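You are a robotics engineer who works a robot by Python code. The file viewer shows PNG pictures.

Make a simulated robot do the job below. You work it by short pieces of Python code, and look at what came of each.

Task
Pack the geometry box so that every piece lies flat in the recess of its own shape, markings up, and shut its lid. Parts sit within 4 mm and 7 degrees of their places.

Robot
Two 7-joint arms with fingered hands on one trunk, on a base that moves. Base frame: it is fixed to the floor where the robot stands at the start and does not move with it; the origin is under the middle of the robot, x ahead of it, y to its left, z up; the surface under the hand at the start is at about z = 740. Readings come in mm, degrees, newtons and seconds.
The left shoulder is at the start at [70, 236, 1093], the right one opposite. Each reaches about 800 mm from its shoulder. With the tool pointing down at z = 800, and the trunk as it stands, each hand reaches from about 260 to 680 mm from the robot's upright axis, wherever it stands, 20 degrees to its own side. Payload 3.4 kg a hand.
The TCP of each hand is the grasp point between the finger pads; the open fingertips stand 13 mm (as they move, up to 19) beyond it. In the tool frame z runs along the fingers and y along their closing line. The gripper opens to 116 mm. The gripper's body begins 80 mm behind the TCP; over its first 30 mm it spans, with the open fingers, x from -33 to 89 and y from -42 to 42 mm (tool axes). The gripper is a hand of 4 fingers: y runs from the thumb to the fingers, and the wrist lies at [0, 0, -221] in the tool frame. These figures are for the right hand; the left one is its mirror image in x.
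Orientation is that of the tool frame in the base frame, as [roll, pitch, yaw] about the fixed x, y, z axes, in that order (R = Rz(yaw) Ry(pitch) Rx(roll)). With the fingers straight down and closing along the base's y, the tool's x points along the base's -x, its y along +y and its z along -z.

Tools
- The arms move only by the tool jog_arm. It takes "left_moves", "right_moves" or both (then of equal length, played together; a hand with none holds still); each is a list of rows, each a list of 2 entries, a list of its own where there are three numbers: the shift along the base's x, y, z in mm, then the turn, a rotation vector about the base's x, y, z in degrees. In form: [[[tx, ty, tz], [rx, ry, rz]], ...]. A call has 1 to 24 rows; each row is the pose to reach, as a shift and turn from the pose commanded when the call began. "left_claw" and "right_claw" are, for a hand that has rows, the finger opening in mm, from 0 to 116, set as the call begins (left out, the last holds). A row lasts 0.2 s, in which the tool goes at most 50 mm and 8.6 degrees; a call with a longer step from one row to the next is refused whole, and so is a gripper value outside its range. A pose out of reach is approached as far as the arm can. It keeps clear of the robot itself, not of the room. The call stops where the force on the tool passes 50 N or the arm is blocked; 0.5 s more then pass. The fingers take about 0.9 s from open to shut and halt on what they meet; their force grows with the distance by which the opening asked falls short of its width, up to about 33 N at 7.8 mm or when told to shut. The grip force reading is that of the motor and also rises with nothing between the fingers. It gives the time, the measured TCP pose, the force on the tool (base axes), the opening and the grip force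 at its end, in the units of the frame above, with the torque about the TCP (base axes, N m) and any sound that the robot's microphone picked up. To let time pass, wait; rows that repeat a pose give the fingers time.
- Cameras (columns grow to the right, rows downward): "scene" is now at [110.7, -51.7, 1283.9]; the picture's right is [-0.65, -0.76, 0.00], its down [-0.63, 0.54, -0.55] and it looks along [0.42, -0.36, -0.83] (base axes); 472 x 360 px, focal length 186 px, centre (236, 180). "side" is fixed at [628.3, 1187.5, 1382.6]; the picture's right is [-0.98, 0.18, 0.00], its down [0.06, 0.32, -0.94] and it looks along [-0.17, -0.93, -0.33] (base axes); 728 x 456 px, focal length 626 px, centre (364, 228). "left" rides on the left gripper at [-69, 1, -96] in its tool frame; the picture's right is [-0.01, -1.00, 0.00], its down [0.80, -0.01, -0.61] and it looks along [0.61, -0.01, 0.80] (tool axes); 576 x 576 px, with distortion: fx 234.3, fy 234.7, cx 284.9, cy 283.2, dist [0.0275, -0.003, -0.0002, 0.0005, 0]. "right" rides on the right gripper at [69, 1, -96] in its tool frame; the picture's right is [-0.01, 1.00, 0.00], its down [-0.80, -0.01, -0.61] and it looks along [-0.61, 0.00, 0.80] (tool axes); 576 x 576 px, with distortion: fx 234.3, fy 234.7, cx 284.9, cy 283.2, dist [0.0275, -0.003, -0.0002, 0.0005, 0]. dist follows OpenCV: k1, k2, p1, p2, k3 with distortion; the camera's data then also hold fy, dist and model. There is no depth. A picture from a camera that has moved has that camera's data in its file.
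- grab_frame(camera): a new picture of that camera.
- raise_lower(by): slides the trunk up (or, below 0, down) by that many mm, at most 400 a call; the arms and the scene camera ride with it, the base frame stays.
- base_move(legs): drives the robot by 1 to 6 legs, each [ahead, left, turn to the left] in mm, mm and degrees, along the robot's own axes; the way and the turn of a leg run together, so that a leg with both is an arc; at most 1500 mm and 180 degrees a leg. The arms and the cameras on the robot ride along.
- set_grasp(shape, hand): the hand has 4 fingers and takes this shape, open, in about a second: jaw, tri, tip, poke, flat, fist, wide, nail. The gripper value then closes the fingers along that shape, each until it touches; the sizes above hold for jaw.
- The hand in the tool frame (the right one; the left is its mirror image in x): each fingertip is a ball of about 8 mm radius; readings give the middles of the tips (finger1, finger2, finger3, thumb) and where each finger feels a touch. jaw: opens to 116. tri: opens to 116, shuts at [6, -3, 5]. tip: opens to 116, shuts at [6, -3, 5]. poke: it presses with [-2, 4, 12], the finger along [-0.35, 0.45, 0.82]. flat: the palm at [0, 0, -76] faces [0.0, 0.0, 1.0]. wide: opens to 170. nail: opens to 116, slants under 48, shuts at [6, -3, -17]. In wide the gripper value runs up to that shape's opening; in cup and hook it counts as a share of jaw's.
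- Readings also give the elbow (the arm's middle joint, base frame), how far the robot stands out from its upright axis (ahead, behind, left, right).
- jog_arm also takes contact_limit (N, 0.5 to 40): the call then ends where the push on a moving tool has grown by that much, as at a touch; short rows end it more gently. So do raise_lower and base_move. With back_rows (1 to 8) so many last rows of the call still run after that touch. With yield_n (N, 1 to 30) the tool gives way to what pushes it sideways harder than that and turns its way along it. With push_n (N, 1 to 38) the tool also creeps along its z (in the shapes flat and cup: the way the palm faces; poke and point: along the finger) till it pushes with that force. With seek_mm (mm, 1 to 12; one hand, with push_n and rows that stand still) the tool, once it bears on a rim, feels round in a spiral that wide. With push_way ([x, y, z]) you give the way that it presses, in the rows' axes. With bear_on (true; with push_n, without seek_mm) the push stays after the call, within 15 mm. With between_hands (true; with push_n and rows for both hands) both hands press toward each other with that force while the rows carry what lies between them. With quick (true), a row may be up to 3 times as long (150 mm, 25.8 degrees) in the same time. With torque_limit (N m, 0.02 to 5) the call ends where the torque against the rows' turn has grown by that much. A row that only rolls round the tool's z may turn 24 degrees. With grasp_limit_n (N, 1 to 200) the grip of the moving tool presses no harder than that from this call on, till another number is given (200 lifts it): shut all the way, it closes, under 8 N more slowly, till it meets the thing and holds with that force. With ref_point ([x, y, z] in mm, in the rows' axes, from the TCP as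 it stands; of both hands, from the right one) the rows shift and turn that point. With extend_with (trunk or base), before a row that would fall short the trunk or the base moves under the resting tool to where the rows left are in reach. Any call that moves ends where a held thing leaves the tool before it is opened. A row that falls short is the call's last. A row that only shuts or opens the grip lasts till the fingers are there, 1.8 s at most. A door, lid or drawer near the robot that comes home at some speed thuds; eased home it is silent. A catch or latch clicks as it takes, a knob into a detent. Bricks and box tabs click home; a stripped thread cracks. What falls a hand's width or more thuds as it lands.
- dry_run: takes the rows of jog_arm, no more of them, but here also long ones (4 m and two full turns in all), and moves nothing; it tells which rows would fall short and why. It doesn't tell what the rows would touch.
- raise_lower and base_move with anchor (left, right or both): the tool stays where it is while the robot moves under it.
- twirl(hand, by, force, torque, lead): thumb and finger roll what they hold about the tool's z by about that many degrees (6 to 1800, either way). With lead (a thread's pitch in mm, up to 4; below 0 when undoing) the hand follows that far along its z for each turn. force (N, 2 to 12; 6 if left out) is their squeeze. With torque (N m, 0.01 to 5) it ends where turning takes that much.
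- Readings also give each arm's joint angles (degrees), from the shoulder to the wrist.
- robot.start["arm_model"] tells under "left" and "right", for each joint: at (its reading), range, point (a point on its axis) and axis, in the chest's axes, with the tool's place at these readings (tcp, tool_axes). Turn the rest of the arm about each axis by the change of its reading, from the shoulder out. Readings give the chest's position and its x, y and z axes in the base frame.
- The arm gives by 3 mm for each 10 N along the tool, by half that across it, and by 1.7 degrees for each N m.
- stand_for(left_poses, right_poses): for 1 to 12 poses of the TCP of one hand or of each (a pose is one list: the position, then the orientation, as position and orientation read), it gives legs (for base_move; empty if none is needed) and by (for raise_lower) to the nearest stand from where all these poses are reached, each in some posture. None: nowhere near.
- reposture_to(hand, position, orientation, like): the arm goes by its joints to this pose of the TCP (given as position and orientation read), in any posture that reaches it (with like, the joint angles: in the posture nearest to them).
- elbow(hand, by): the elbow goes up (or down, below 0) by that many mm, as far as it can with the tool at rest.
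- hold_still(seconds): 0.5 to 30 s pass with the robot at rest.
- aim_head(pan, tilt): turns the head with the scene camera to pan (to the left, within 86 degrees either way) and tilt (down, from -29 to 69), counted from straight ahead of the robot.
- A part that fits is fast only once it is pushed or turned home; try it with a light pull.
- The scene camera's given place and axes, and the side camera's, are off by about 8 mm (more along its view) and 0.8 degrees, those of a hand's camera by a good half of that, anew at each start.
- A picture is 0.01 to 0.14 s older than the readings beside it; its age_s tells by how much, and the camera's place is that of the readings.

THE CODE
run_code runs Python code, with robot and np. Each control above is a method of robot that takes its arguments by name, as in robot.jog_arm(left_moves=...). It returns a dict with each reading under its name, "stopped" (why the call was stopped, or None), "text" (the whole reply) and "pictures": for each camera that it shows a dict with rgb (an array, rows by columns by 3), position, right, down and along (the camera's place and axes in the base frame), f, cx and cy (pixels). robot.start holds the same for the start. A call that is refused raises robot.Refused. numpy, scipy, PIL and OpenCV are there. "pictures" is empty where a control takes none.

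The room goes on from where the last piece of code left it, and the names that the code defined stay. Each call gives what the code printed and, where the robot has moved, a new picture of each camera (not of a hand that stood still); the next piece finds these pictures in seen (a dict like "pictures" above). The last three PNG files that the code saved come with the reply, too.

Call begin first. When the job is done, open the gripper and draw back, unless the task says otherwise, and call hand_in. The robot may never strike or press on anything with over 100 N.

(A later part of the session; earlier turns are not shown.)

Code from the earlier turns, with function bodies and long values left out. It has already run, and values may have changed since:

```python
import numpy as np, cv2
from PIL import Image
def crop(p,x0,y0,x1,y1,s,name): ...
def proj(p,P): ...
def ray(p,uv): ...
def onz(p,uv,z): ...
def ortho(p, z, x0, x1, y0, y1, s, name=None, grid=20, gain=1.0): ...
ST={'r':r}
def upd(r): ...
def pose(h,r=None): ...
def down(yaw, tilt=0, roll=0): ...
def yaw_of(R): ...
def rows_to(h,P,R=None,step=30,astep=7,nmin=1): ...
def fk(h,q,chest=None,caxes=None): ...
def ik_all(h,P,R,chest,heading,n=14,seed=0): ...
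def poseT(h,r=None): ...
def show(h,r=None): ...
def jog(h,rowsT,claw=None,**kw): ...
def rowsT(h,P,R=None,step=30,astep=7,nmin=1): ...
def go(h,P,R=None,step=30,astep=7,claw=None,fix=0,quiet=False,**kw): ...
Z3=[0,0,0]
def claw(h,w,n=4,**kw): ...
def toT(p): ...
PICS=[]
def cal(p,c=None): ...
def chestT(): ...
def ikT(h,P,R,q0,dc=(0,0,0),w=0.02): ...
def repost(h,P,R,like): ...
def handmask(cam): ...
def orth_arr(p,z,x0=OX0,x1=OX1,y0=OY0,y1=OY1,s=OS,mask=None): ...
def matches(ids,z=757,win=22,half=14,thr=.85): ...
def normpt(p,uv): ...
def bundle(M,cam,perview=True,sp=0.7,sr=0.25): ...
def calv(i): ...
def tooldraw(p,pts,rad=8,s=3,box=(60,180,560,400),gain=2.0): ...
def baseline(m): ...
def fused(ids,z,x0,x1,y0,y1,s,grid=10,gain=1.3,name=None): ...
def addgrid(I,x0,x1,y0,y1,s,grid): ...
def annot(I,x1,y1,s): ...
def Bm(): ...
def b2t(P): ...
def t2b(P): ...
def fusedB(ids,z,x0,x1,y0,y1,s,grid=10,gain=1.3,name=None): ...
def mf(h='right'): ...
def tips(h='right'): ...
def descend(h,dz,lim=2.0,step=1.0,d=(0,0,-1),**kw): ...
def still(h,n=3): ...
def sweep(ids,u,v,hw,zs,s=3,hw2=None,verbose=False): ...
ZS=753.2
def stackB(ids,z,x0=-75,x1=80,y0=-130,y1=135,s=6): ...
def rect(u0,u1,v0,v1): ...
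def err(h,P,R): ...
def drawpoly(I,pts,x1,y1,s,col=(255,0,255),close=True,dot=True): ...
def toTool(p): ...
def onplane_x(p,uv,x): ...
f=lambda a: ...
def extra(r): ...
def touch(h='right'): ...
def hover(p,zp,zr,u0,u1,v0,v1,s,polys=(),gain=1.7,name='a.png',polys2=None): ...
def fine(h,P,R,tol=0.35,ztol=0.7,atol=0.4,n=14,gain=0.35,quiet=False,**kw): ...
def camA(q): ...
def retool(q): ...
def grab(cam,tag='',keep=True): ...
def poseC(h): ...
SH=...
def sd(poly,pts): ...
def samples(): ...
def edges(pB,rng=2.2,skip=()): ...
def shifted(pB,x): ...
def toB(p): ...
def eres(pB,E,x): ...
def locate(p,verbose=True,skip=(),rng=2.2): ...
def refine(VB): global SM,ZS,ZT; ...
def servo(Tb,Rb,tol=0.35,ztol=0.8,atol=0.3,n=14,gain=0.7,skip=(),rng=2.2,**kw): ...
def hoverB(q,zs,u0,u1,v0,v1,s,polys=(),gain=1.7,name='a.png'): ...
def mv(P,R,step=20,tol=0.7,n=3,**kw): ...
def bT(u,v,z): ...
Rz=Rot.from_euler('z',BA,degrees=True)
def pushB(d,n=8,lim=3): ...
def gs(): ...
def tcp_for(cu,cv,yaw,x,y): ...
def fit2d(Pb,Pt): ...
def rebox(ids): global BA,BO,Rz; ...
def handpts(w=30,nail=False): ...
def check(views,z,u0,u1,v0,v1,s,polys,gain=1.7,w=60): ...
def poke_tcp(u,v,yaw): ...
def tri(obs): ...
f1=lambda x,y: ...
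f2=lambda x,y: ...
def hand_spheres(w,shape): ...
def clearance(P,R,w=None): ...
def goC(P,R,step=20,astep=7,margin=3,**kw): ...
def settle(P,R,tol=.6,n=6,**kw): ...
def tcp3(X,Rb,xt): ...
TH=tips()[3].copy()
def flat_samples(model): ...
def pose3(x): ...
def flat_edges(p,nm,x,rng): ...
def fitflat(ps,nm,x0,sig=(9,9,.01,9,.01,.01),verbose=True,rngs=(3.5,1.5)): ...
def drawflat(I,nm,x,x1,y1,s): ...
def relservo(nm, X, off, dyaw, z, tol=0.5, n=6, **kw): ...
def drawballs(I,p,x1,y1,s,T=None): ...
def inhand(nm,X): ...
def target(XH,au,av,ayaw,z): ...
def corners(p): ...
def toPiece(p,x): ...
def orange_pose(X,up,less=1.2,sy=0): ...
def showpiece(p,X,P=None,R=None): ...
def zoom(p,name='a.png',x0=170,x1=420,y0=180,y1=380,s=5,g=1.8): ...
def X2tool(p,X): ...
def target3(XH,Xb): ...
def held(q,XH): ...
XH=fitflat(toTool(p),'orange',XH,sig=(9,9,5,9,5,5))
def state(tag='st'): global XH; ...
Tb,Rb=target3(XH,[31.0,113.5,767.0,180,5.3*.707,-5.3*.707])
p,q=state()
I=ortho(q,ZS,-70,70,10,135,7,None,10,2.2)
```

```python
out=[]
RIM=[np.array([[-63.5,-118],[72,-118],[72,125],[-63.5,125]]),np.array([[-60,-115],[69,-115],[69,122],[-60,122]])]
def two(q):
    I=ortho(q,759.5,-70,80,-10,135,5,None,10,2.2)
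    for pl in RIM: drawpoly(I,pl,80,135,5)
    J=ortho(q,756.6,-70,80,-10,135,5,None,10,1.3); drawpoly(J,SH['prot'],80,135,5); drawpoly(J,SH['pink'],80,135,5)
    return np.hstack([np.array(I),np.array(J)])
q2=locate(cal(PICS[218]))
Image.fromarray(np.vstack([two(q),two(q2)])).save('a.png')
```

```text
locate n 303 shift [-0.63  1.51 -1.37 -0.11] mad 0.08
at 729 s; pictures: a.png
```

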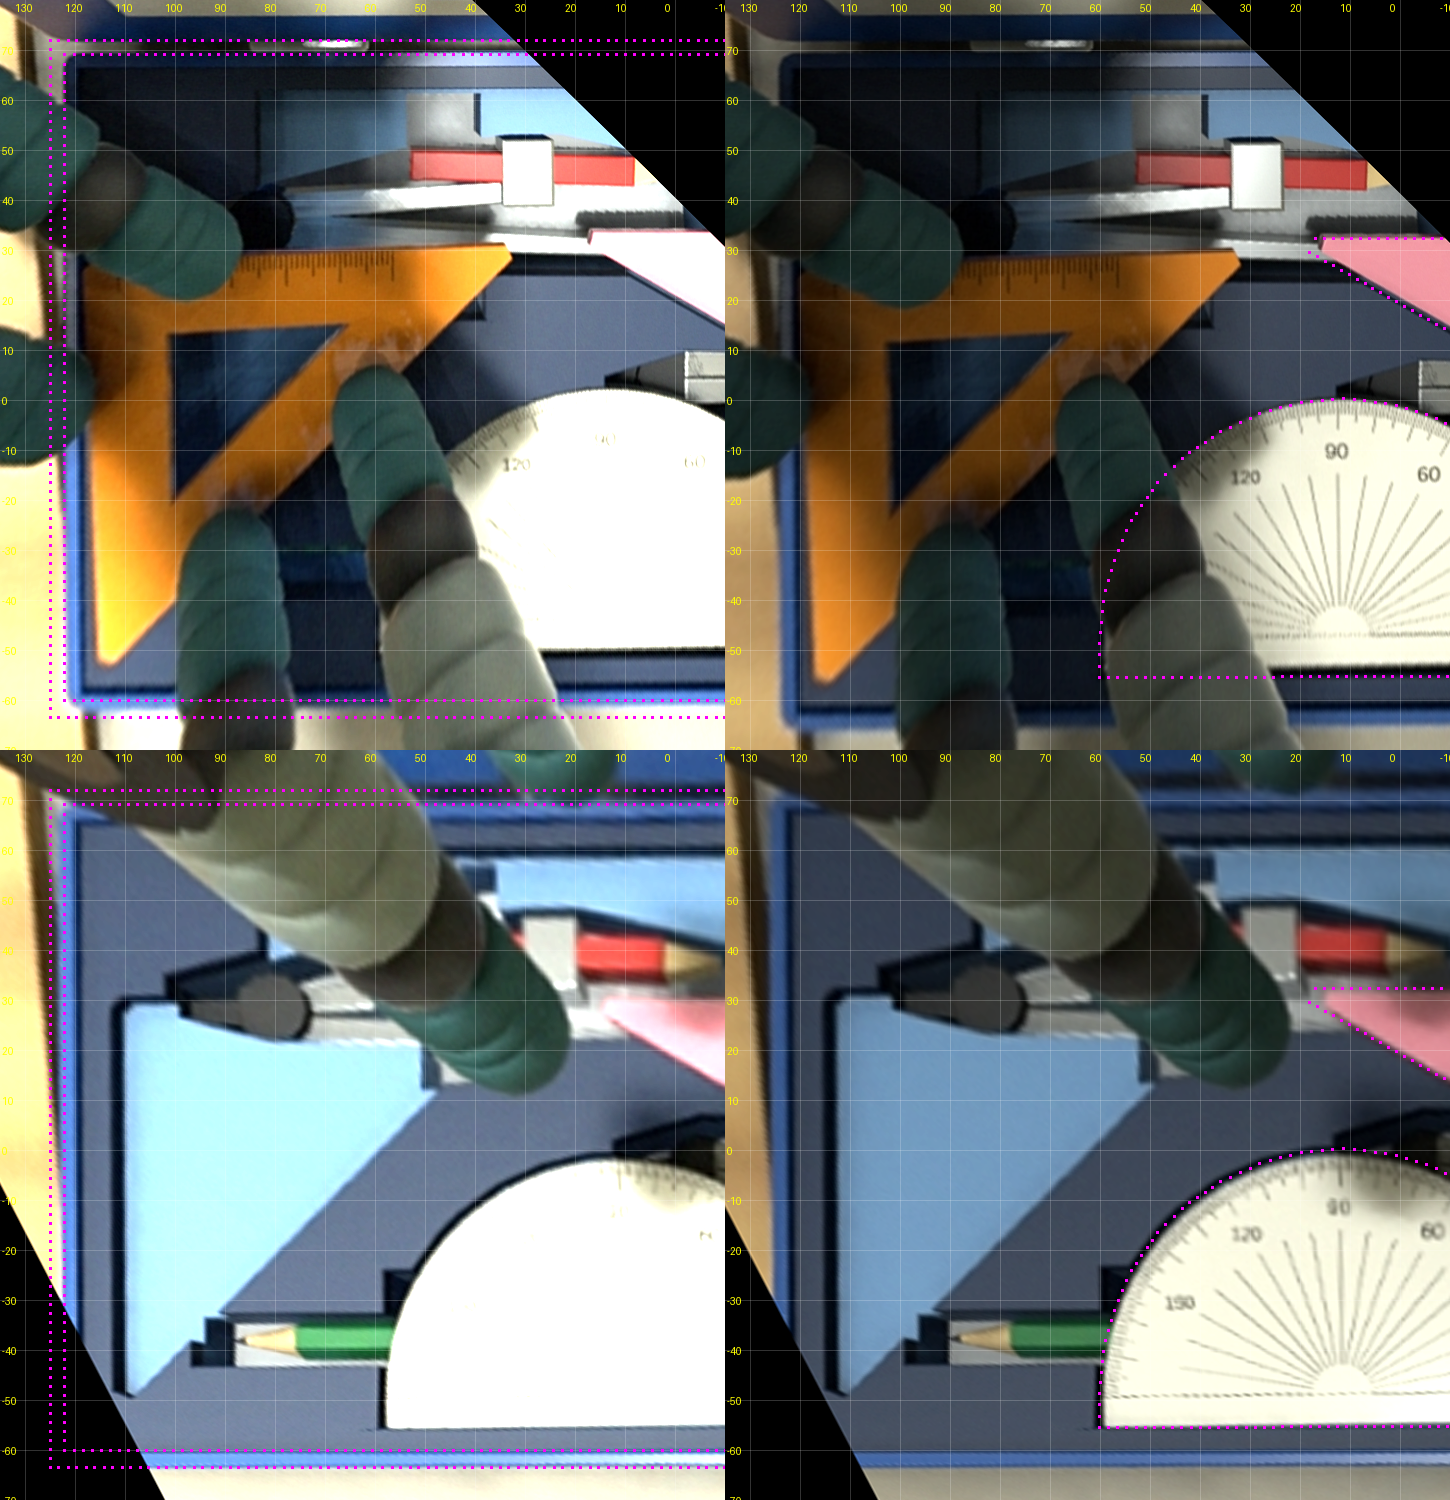

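```python
r=claw('right',29,6); print(r['stopped'],r['right_gripper_width'],r['right_gripper_force'],mf(),touch()); print(tips().tolist())
p=grab('right','or_rel'); q=locate(p); zoom(p,'b.png',g=2.3)
I=ortho(q,756.6,-70,70,10,135,7,None,10,2.2); drawpoly(I,SH['orange'],70,135,7); I.save('a.png')
```

```text
None 29.4 0.1 [ 0.06 -0.02 -0.17] []
[[19.2, 22.8, -18.3], [-18.5, 21.7, -17.3], [-19.1, -23.2, -16.8], [20.0, -23.5, -18.5]]
  locate n 51 shift [-0.66 -1.28  0.29  0.1 ] mad 0.07
at 731 s; pictures: scene, right, side, b.png, a.png
```

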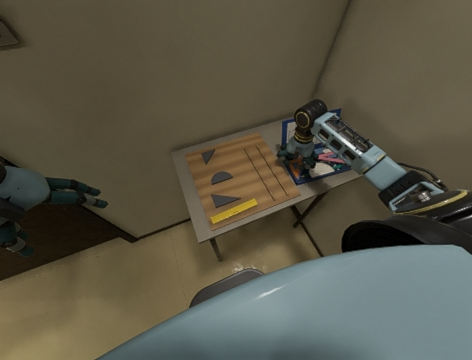

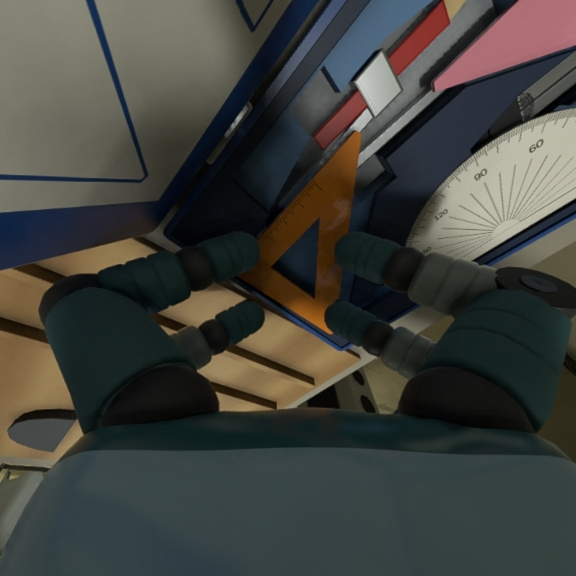

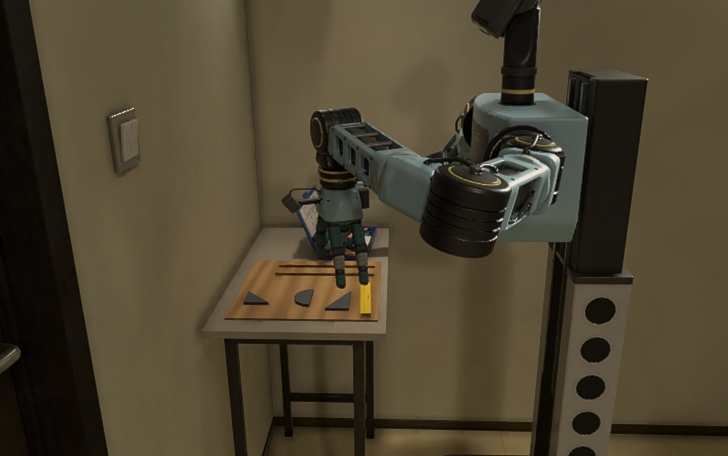

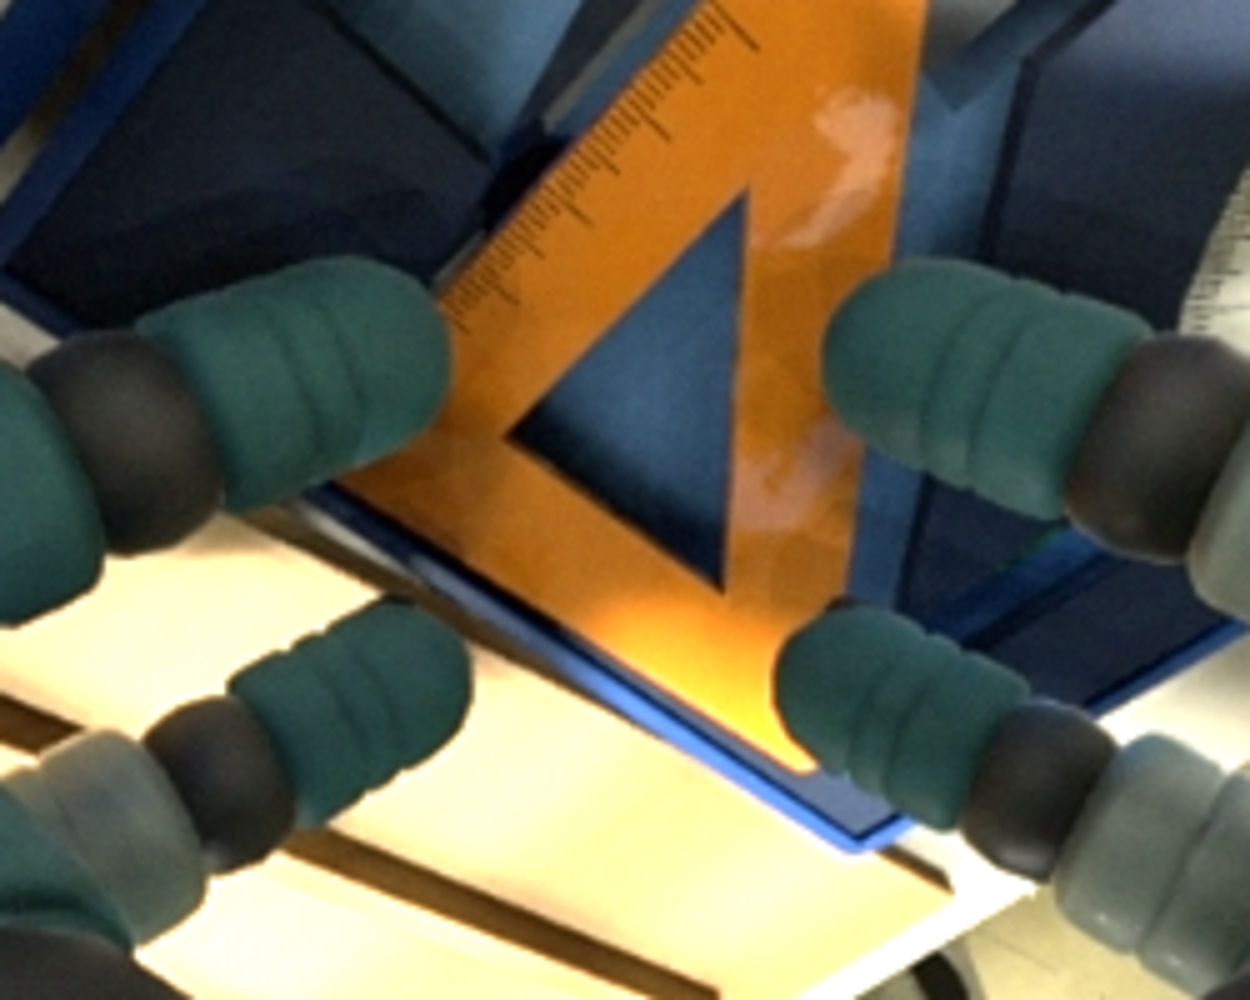

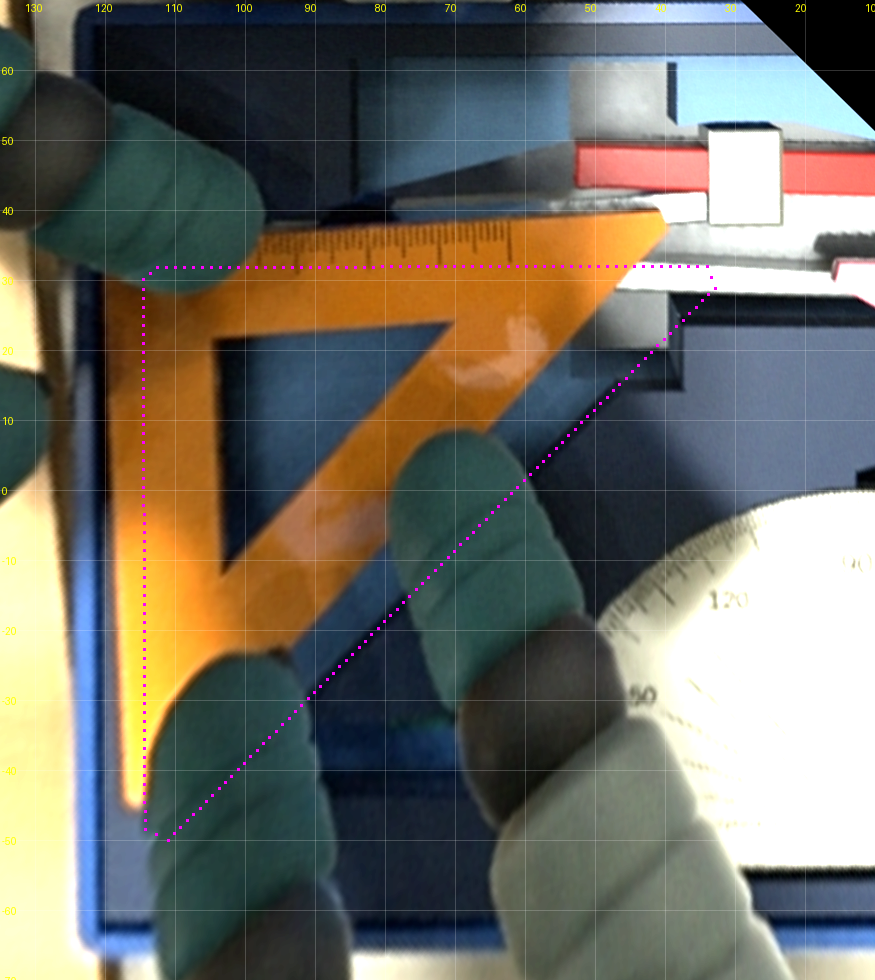

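```python
x0=[36.5,119.3,759.5,182,0,0]
Xb=fitflat(q,'orange',x0,sig=(4,4,1,4,3,3))
r=jog('right',[[Rz.apply([-1.5*(i+1),-1.5*(i+1),6*(i+1)]),Z3] for i in range(5)],None); print(r['stopped'],touch())
r=mv(bT(-25,70,800),Rz*down(10),step=15,n=0,claw=70)
p=grab('right','or_v1'); q1=locate(p); Xb1=fitflat(q1,'orange',Xb,sig=(4,4,1,4,3,3))
r=mv(bT(-25,70,800),Rz*down(90),step=15,n=0)
p=grab('right','or_v2'); q2=locate(p); Xb2=fitflat(q2,'orange',Xb,sig=(4,4,1,4,3,3))
Xb=fitflat([q,q1,q2],'orange',Xb,sig=(4,4,3,4,5,5))
out=[]
for qq in (q1,q2):
    I=ortho(qq,758,-70,70,10,135,6,None,10,1.8); drawpoly(I,SH['orange'],70,135,6); out.append(np.array(I))
Image.fromarray(np.hstack(out)).save('a.png')
```

```text
fit orange 168 [ 35.99 119.17 758.56 182.     3.65  -0.89] mad 0.10
None []
at [ 443.4 -300.7  799. ] yaw 4.6 F [-0.56 -0.65 -0.4 ] w 70.1 q [ -8  70  -2 110  68 -88 105] ev -377 []
  locate n 211 shift [-1.47 -0.    0.34 -0.09] mad 0.10
  fit orange 151 [ 36.17 118.91 759.72 182.08   4.91  -2.43] mad 0.08
at [ 440.4 -300.7  802.3] yaw 84.7 F [-0.2  -0.46 -0.1 ] w 70.1 q [ -6  78  -8 111  74 -82  28] ev -388 []
  locate n 112 shift [ 0.1   0.09 -1.12 -0.09] mad 0.06
  fit orange 206 [ 37.45 118.   758.25 182.33   4.47  -2.27] mad 0.07
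  fit orange 526 [ 36.74 118.49 760.76 181.82   5.34  -2.5 ] mad 0.21
at 737 s; pictures: scene, right, side, a.png
```

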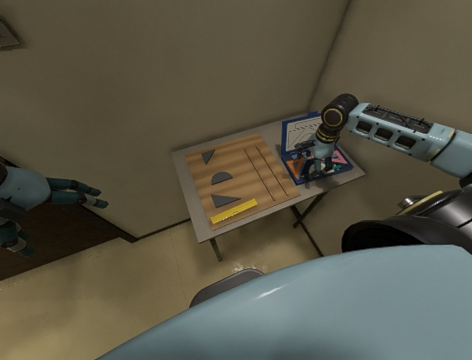

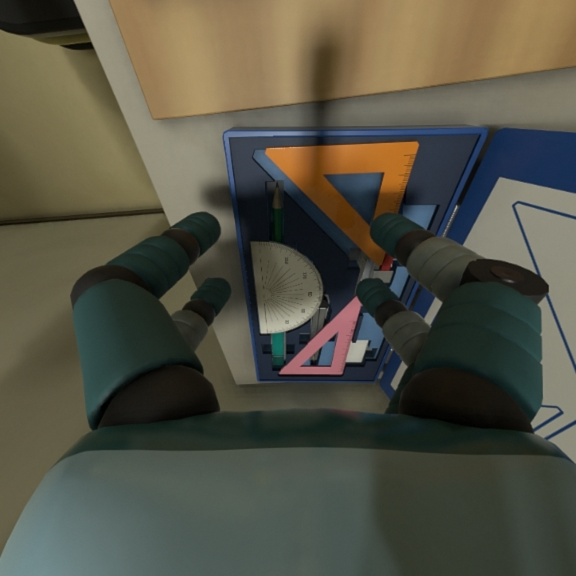

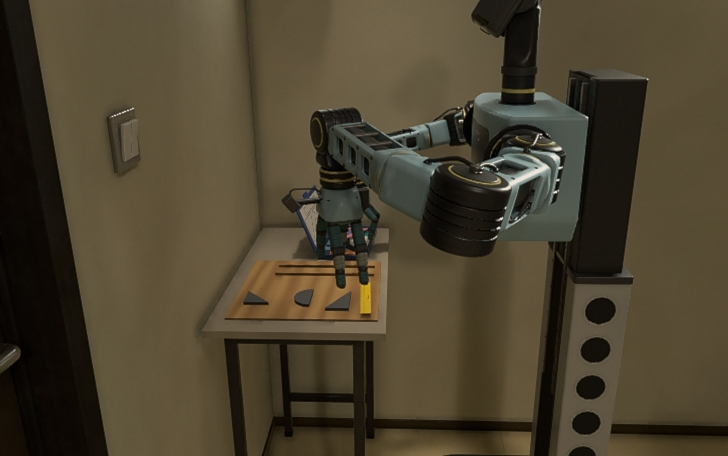

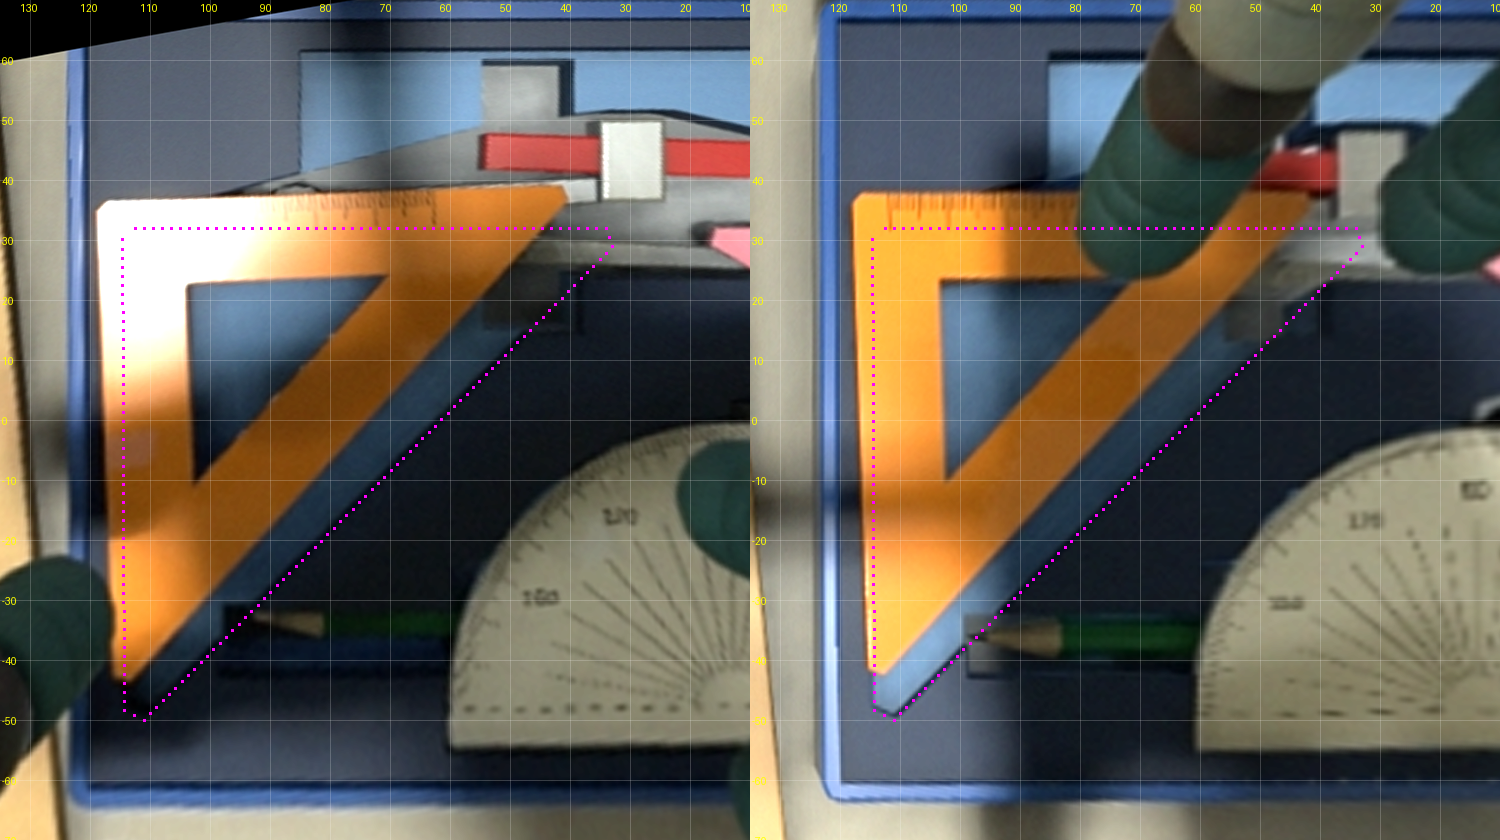

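```python
print(TH)
r=mv(bT(-25,75,850),Rz*down(135),step=20,n=0)
r=upd(robot.set_grasp(shape='poke',hand='right')); print(tips().tolist(), r['right_gripper_width'], clearance(*poseT('right')))
```

```text
[0.6 0.  6.5]
at [ 443.1 -295.8  849.1] yaw 130.0 F [-0.27 -0.58  0.4 ] w 70.1 q [ -6  87  -4 114  83 -82 -15] ev -394 []
[[19.3, 10.4, -17.7], [-18.8, 12.1, -16.4], [-18.0, -12.4, -17.4], [2.7, 3.7, 5.9]] 0.1 (np.float64(86.25072782350145), np.float64(177.2674571000765), np.float64(234.34821704357722))
at 742 s; pictures: scene, right, side
```

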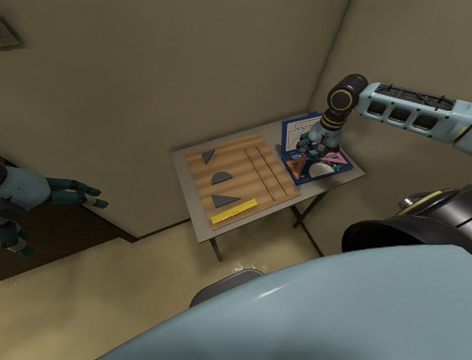

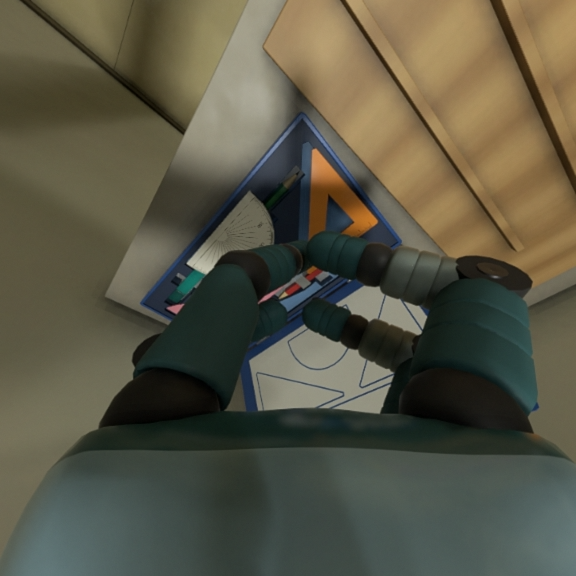

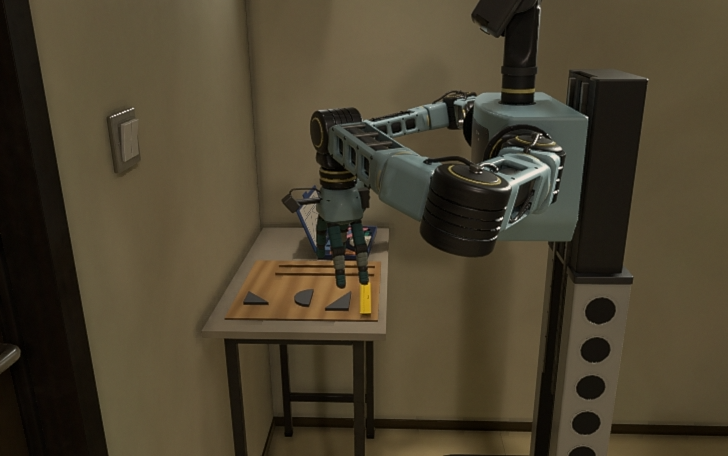

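```python
r=mv(bT(*tcp_for(15.2,89.8,135,1.5,2),795),Rz*down(135),step=15,n=1); print(tips().tolist())
T=[]
for i in range(3):
    r=jog('right',[[Z3,Z3]],None); T.append(tips()[3])
print(np.array(T))
TH=np.mean(T,0)
r=mv(bT(*poke_tcp(15.2,89.8,135),779),Rz*down(135),step=5,n=0,contact_limit=2)
q=servo(np.r_[poke_tcp(15.2,89.8,135),777],down(135),tol=.6,ztol=1.2,atol=.6,n=5,contact_limit=2)
Xb=fitflat(q,'orange',[36.6,118.6,760,182,4,-2],sig=(4,4,.5,4,1,1))
zoom(PICS[-1],'b.png',g=2)
I=ortho(q,758,-70,70,10,135,6,None,10,1.8); drawpoly(I,SH['orange'],70,135,6); drawballs(I,q,70,135,6,[TH]); I.save('a.png')
```

```text
at [ 482.5 -285.8  795.4] yaw 129.6 F [-0.25  0.03 -0.47] w 0.1 q [ 14  65 -20 102  66 -91 -20] ev -368 []
[[18.6, 13.0, -21.2], [-19.1, 12.7, -21.2], [-18.6, -12.9, -20.9], [1.8, 0.8, 6.1]]
[[1.8 0.8 6.1]
 [1.8 0.8 6.1]
 [1.8 0.8 6.1]]
at [ 484.3 -286.7  777. ] yaw 129.6 F [-0.26  0.25  0.4 ] w 0.1 q [ 14  64 -22 100  64 -89 -20] ev -365 []
  servo 3 [[1.0, 1.2, -0.8, 0.2], [0.1, 1.4, 0.1, 0.2], [-0.2, 0.3, -0.3, 0.3]] shift [-0.72 -0.99 -0.31 -0.08]
  fit orange 148 [ 37.14 118.13 758.32 182.6    4.29  -3.72] mad 0.06
at 748 s; pictures: scene, right, side, b.png, a.png
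```

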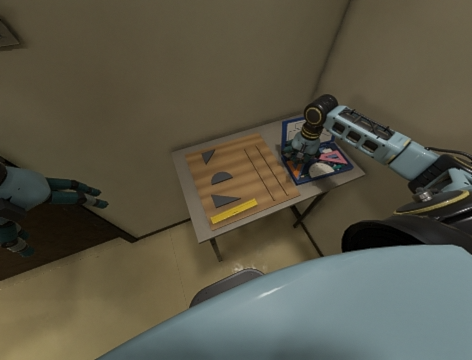

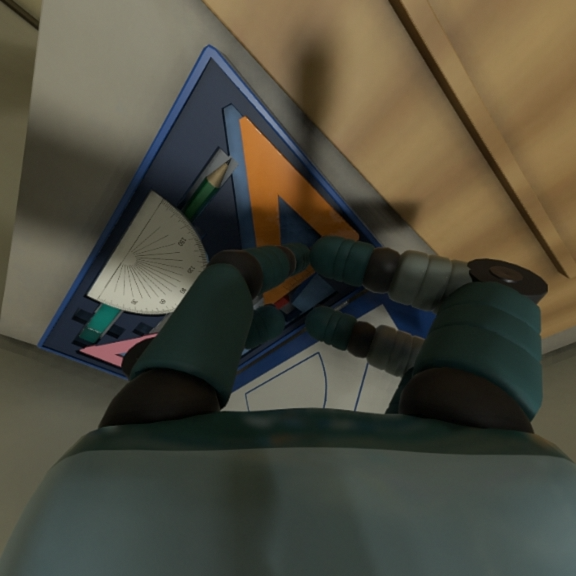

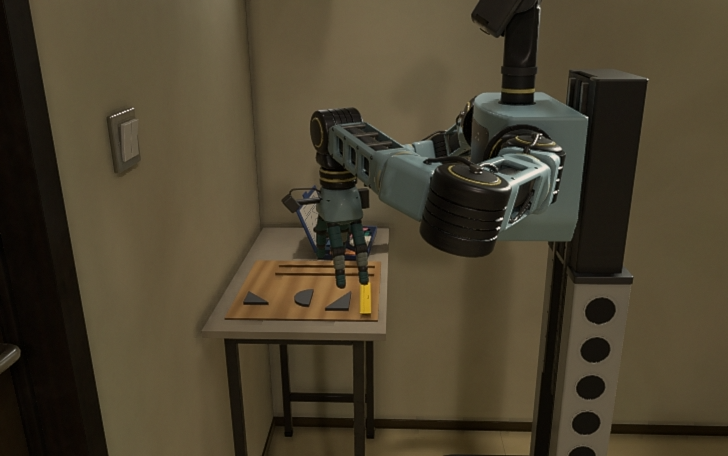

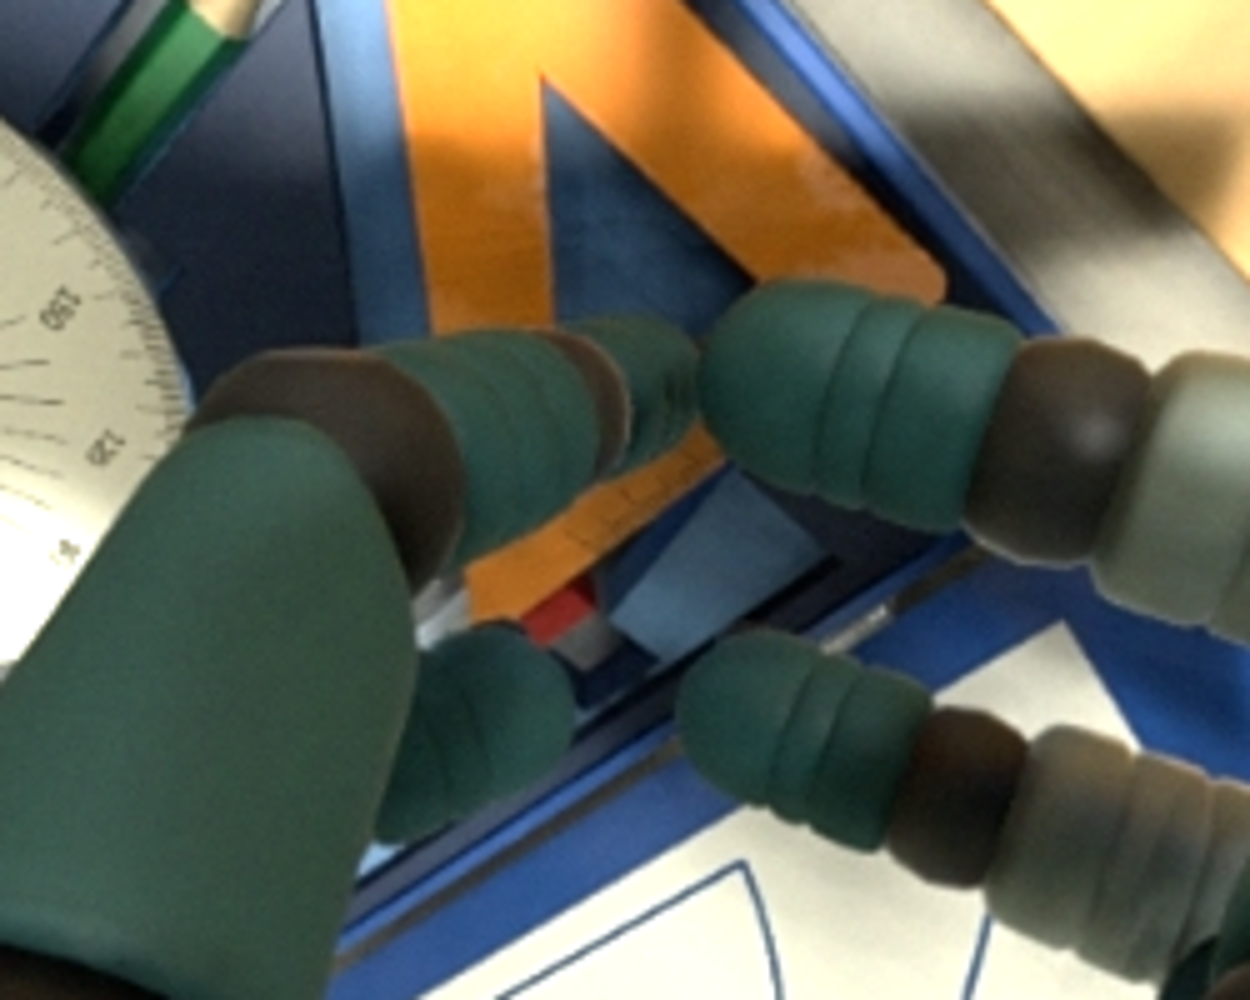

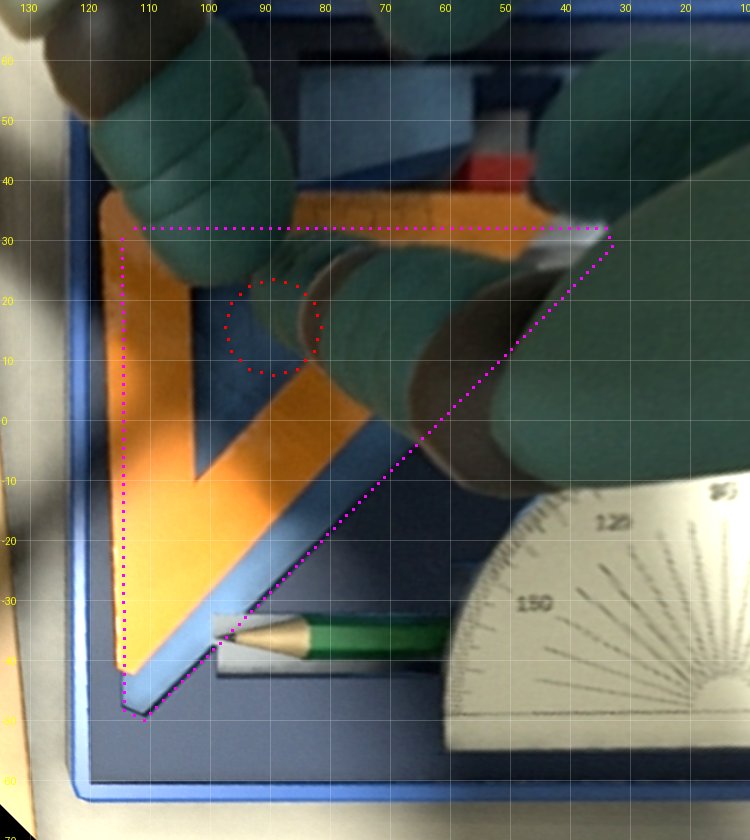

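```python
r=descend('right',8,1.2,step=.5); print(mf(),touch())
q=locate(grab('right','poke')); print(q['tcp'].round(1)); Xb=fitflat(q,'orange',Xb,sig=(4,4,.5,4,1,1))
def viewO(q,name='a.png'):
    I=ortho(q,757,-70,70,10,135,7,None,10,1.8); drawpoly(I,SH['orange'],70,135,7); drawballs(I,q,70,135,7,[TH]); I.save(name)
viewO(q)
```

```text
> stopped in row 11 (right hand): the force on the tool changed by as much as was asked; the commanded pose now lies on the row's line, as far along as the tool got
[-0.37 -0.19 -0.3 ] []
  locate n 61 shift [ 0.11 -0.57 -0.15 -0.11] mad 0.04
[ 15.7  88.2 773.5]
  fit orange 144 [ 37.15 118.14 758.03 182.69   4.13  -3.53] mad 0.06
at 751 s; pictures: scene, right, side, a.png
```

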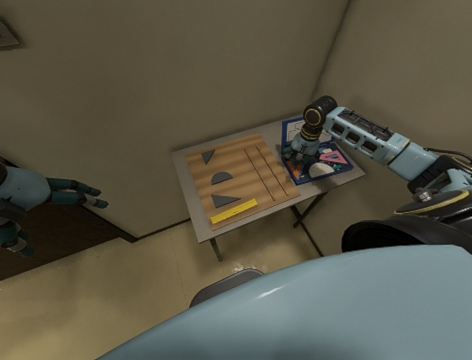

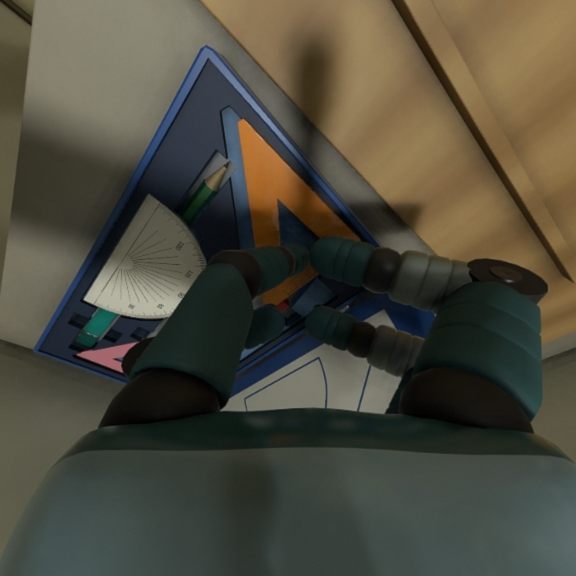

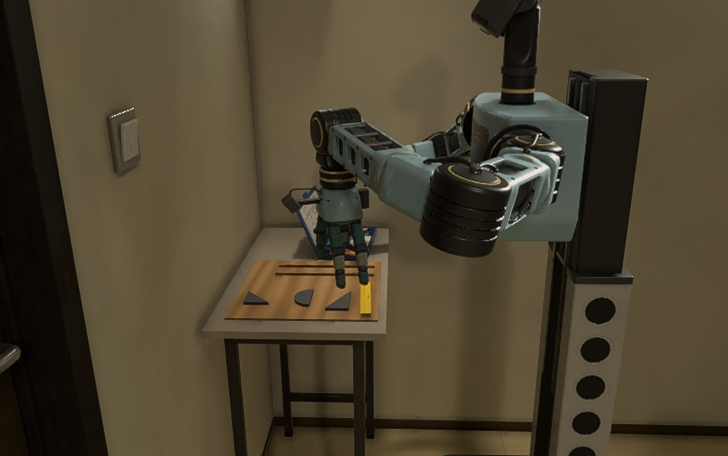

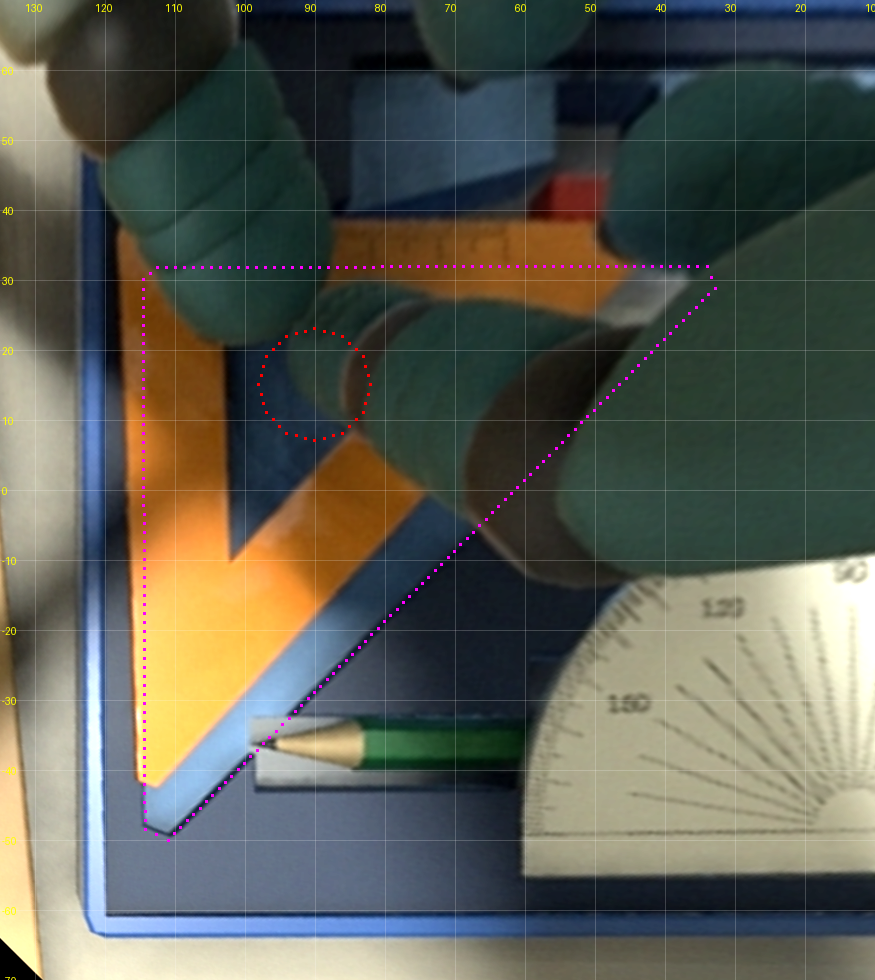

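```python
r=descend('right',4,1.8,step=.5); print(mf(),touch())
q=locate(grab('right','poke')); print(q['tcp'].round(1)); Xb=fitflat(q,'orange',Xb,sig=(4,4,.5,4,1,1))
viewO(q)
```

```text
> stopped in row 4 (right hand): the force on the tool changed by as much as was asked; the commanded pose now lies on the row's line, as far along as the tool got
[ 0.52  0.84 -0.4 ] []
  locate n 51 shift [-1.   -0.09  0.15 -0.1 ] mad 0.05
[ 15.4  87.4 773.6]
  fit orange 142 [ 37.3  117.92 757.78 182.59   4.05  -3.5 ] mad 0.07
at 752 s; pictures: scene, side, a.png
```

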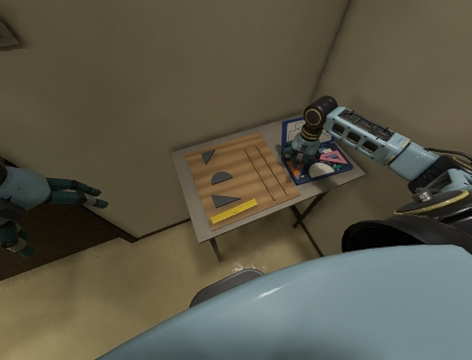

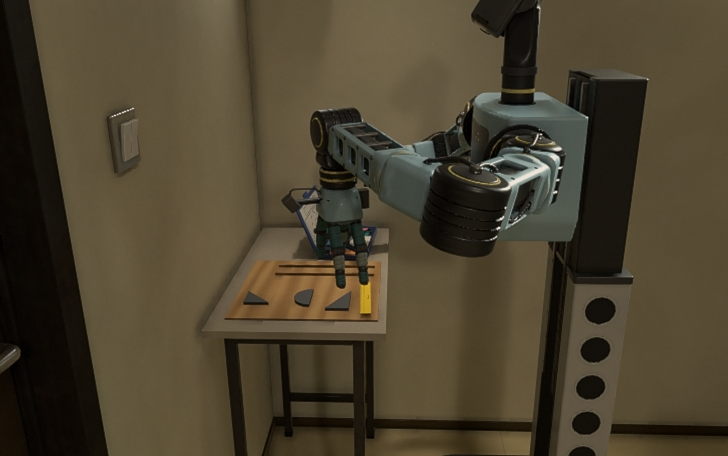

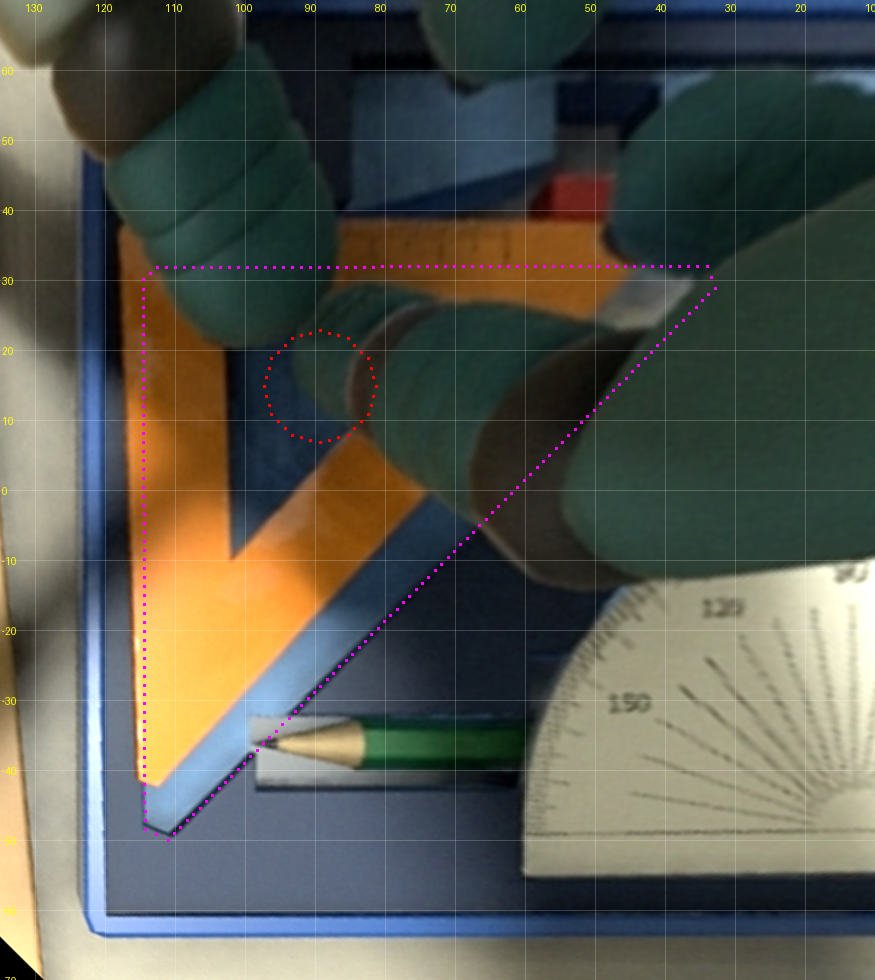

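```python
for i in range(6):
    r=jog('right',[[[0,0,-.6],Z3]]*4,None); q=locate(grab('right','poke'),False); print(q['tcp'].round(1),mf(),touch(),tips()[3])
    if touch() or np.linalg.norm(mf())>1.5: break
Xb=fitflat(q,'orange',Xb,sig=(4,4,.5,4,1,1)); viewO(q)
```

```text
[ 15.3  87.3 773.2] [-0.   -0.94  2.96] ['right_touch: [-, -, -, [2.0, -2.1, 16.0]]'] [1.  0.3 6. ]
  fit orange 140 [ 37.44 117.92 757.54 182.55   3.86  -3.25] mad 0.07
at 753 s; pictures: scene, side, a.png
```

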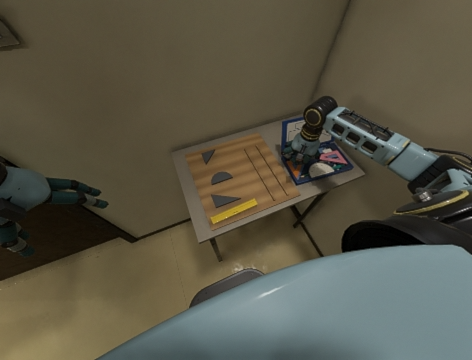

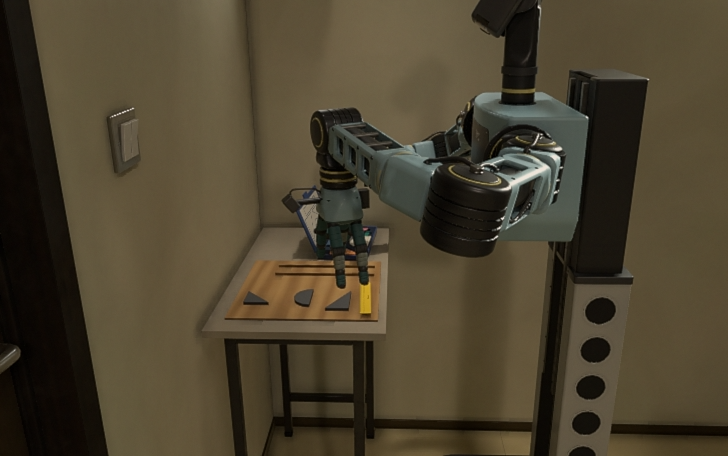

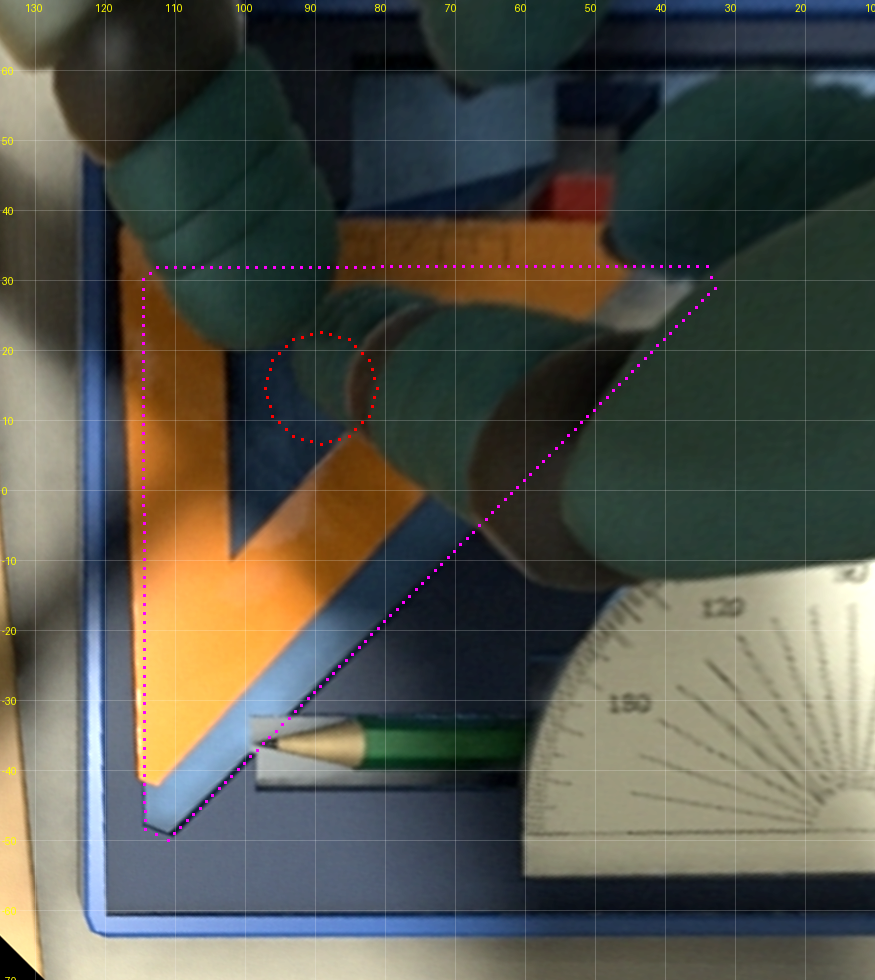

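```python
d=Rz.apply([-2.6,-1.8,0])
r=jog('right',[[d*(i+1)/6+[0,0,.15],Z3] for i in range(6)]+[[d+[0,0,.15],Z3]]*2,None); print(mf(),touch())
q=locate(grab('right','poke')); print(q['tcp'].round(1)); Xb=fitflat(q,'orange',Xb+[-1,-.7,0,0,0,0],sig=(4,4,.5,4,1,1)); viewO(q)
```

```text
[0.2  0.26 2.09] ['right_touch: [-, -, -, [2.6, -0.4, 16.5]]']
  locate n 58 shift [ 0.39 -0.56 -0.27 -0.09] mad 0.05
[ 12.8  85.2 773.3]
  fit orange 119 [ 37.41 117.84 757.45 182.42   3.62  -2.87] mad 0.06
at 754 s; pictures: scene, side, a.png
```

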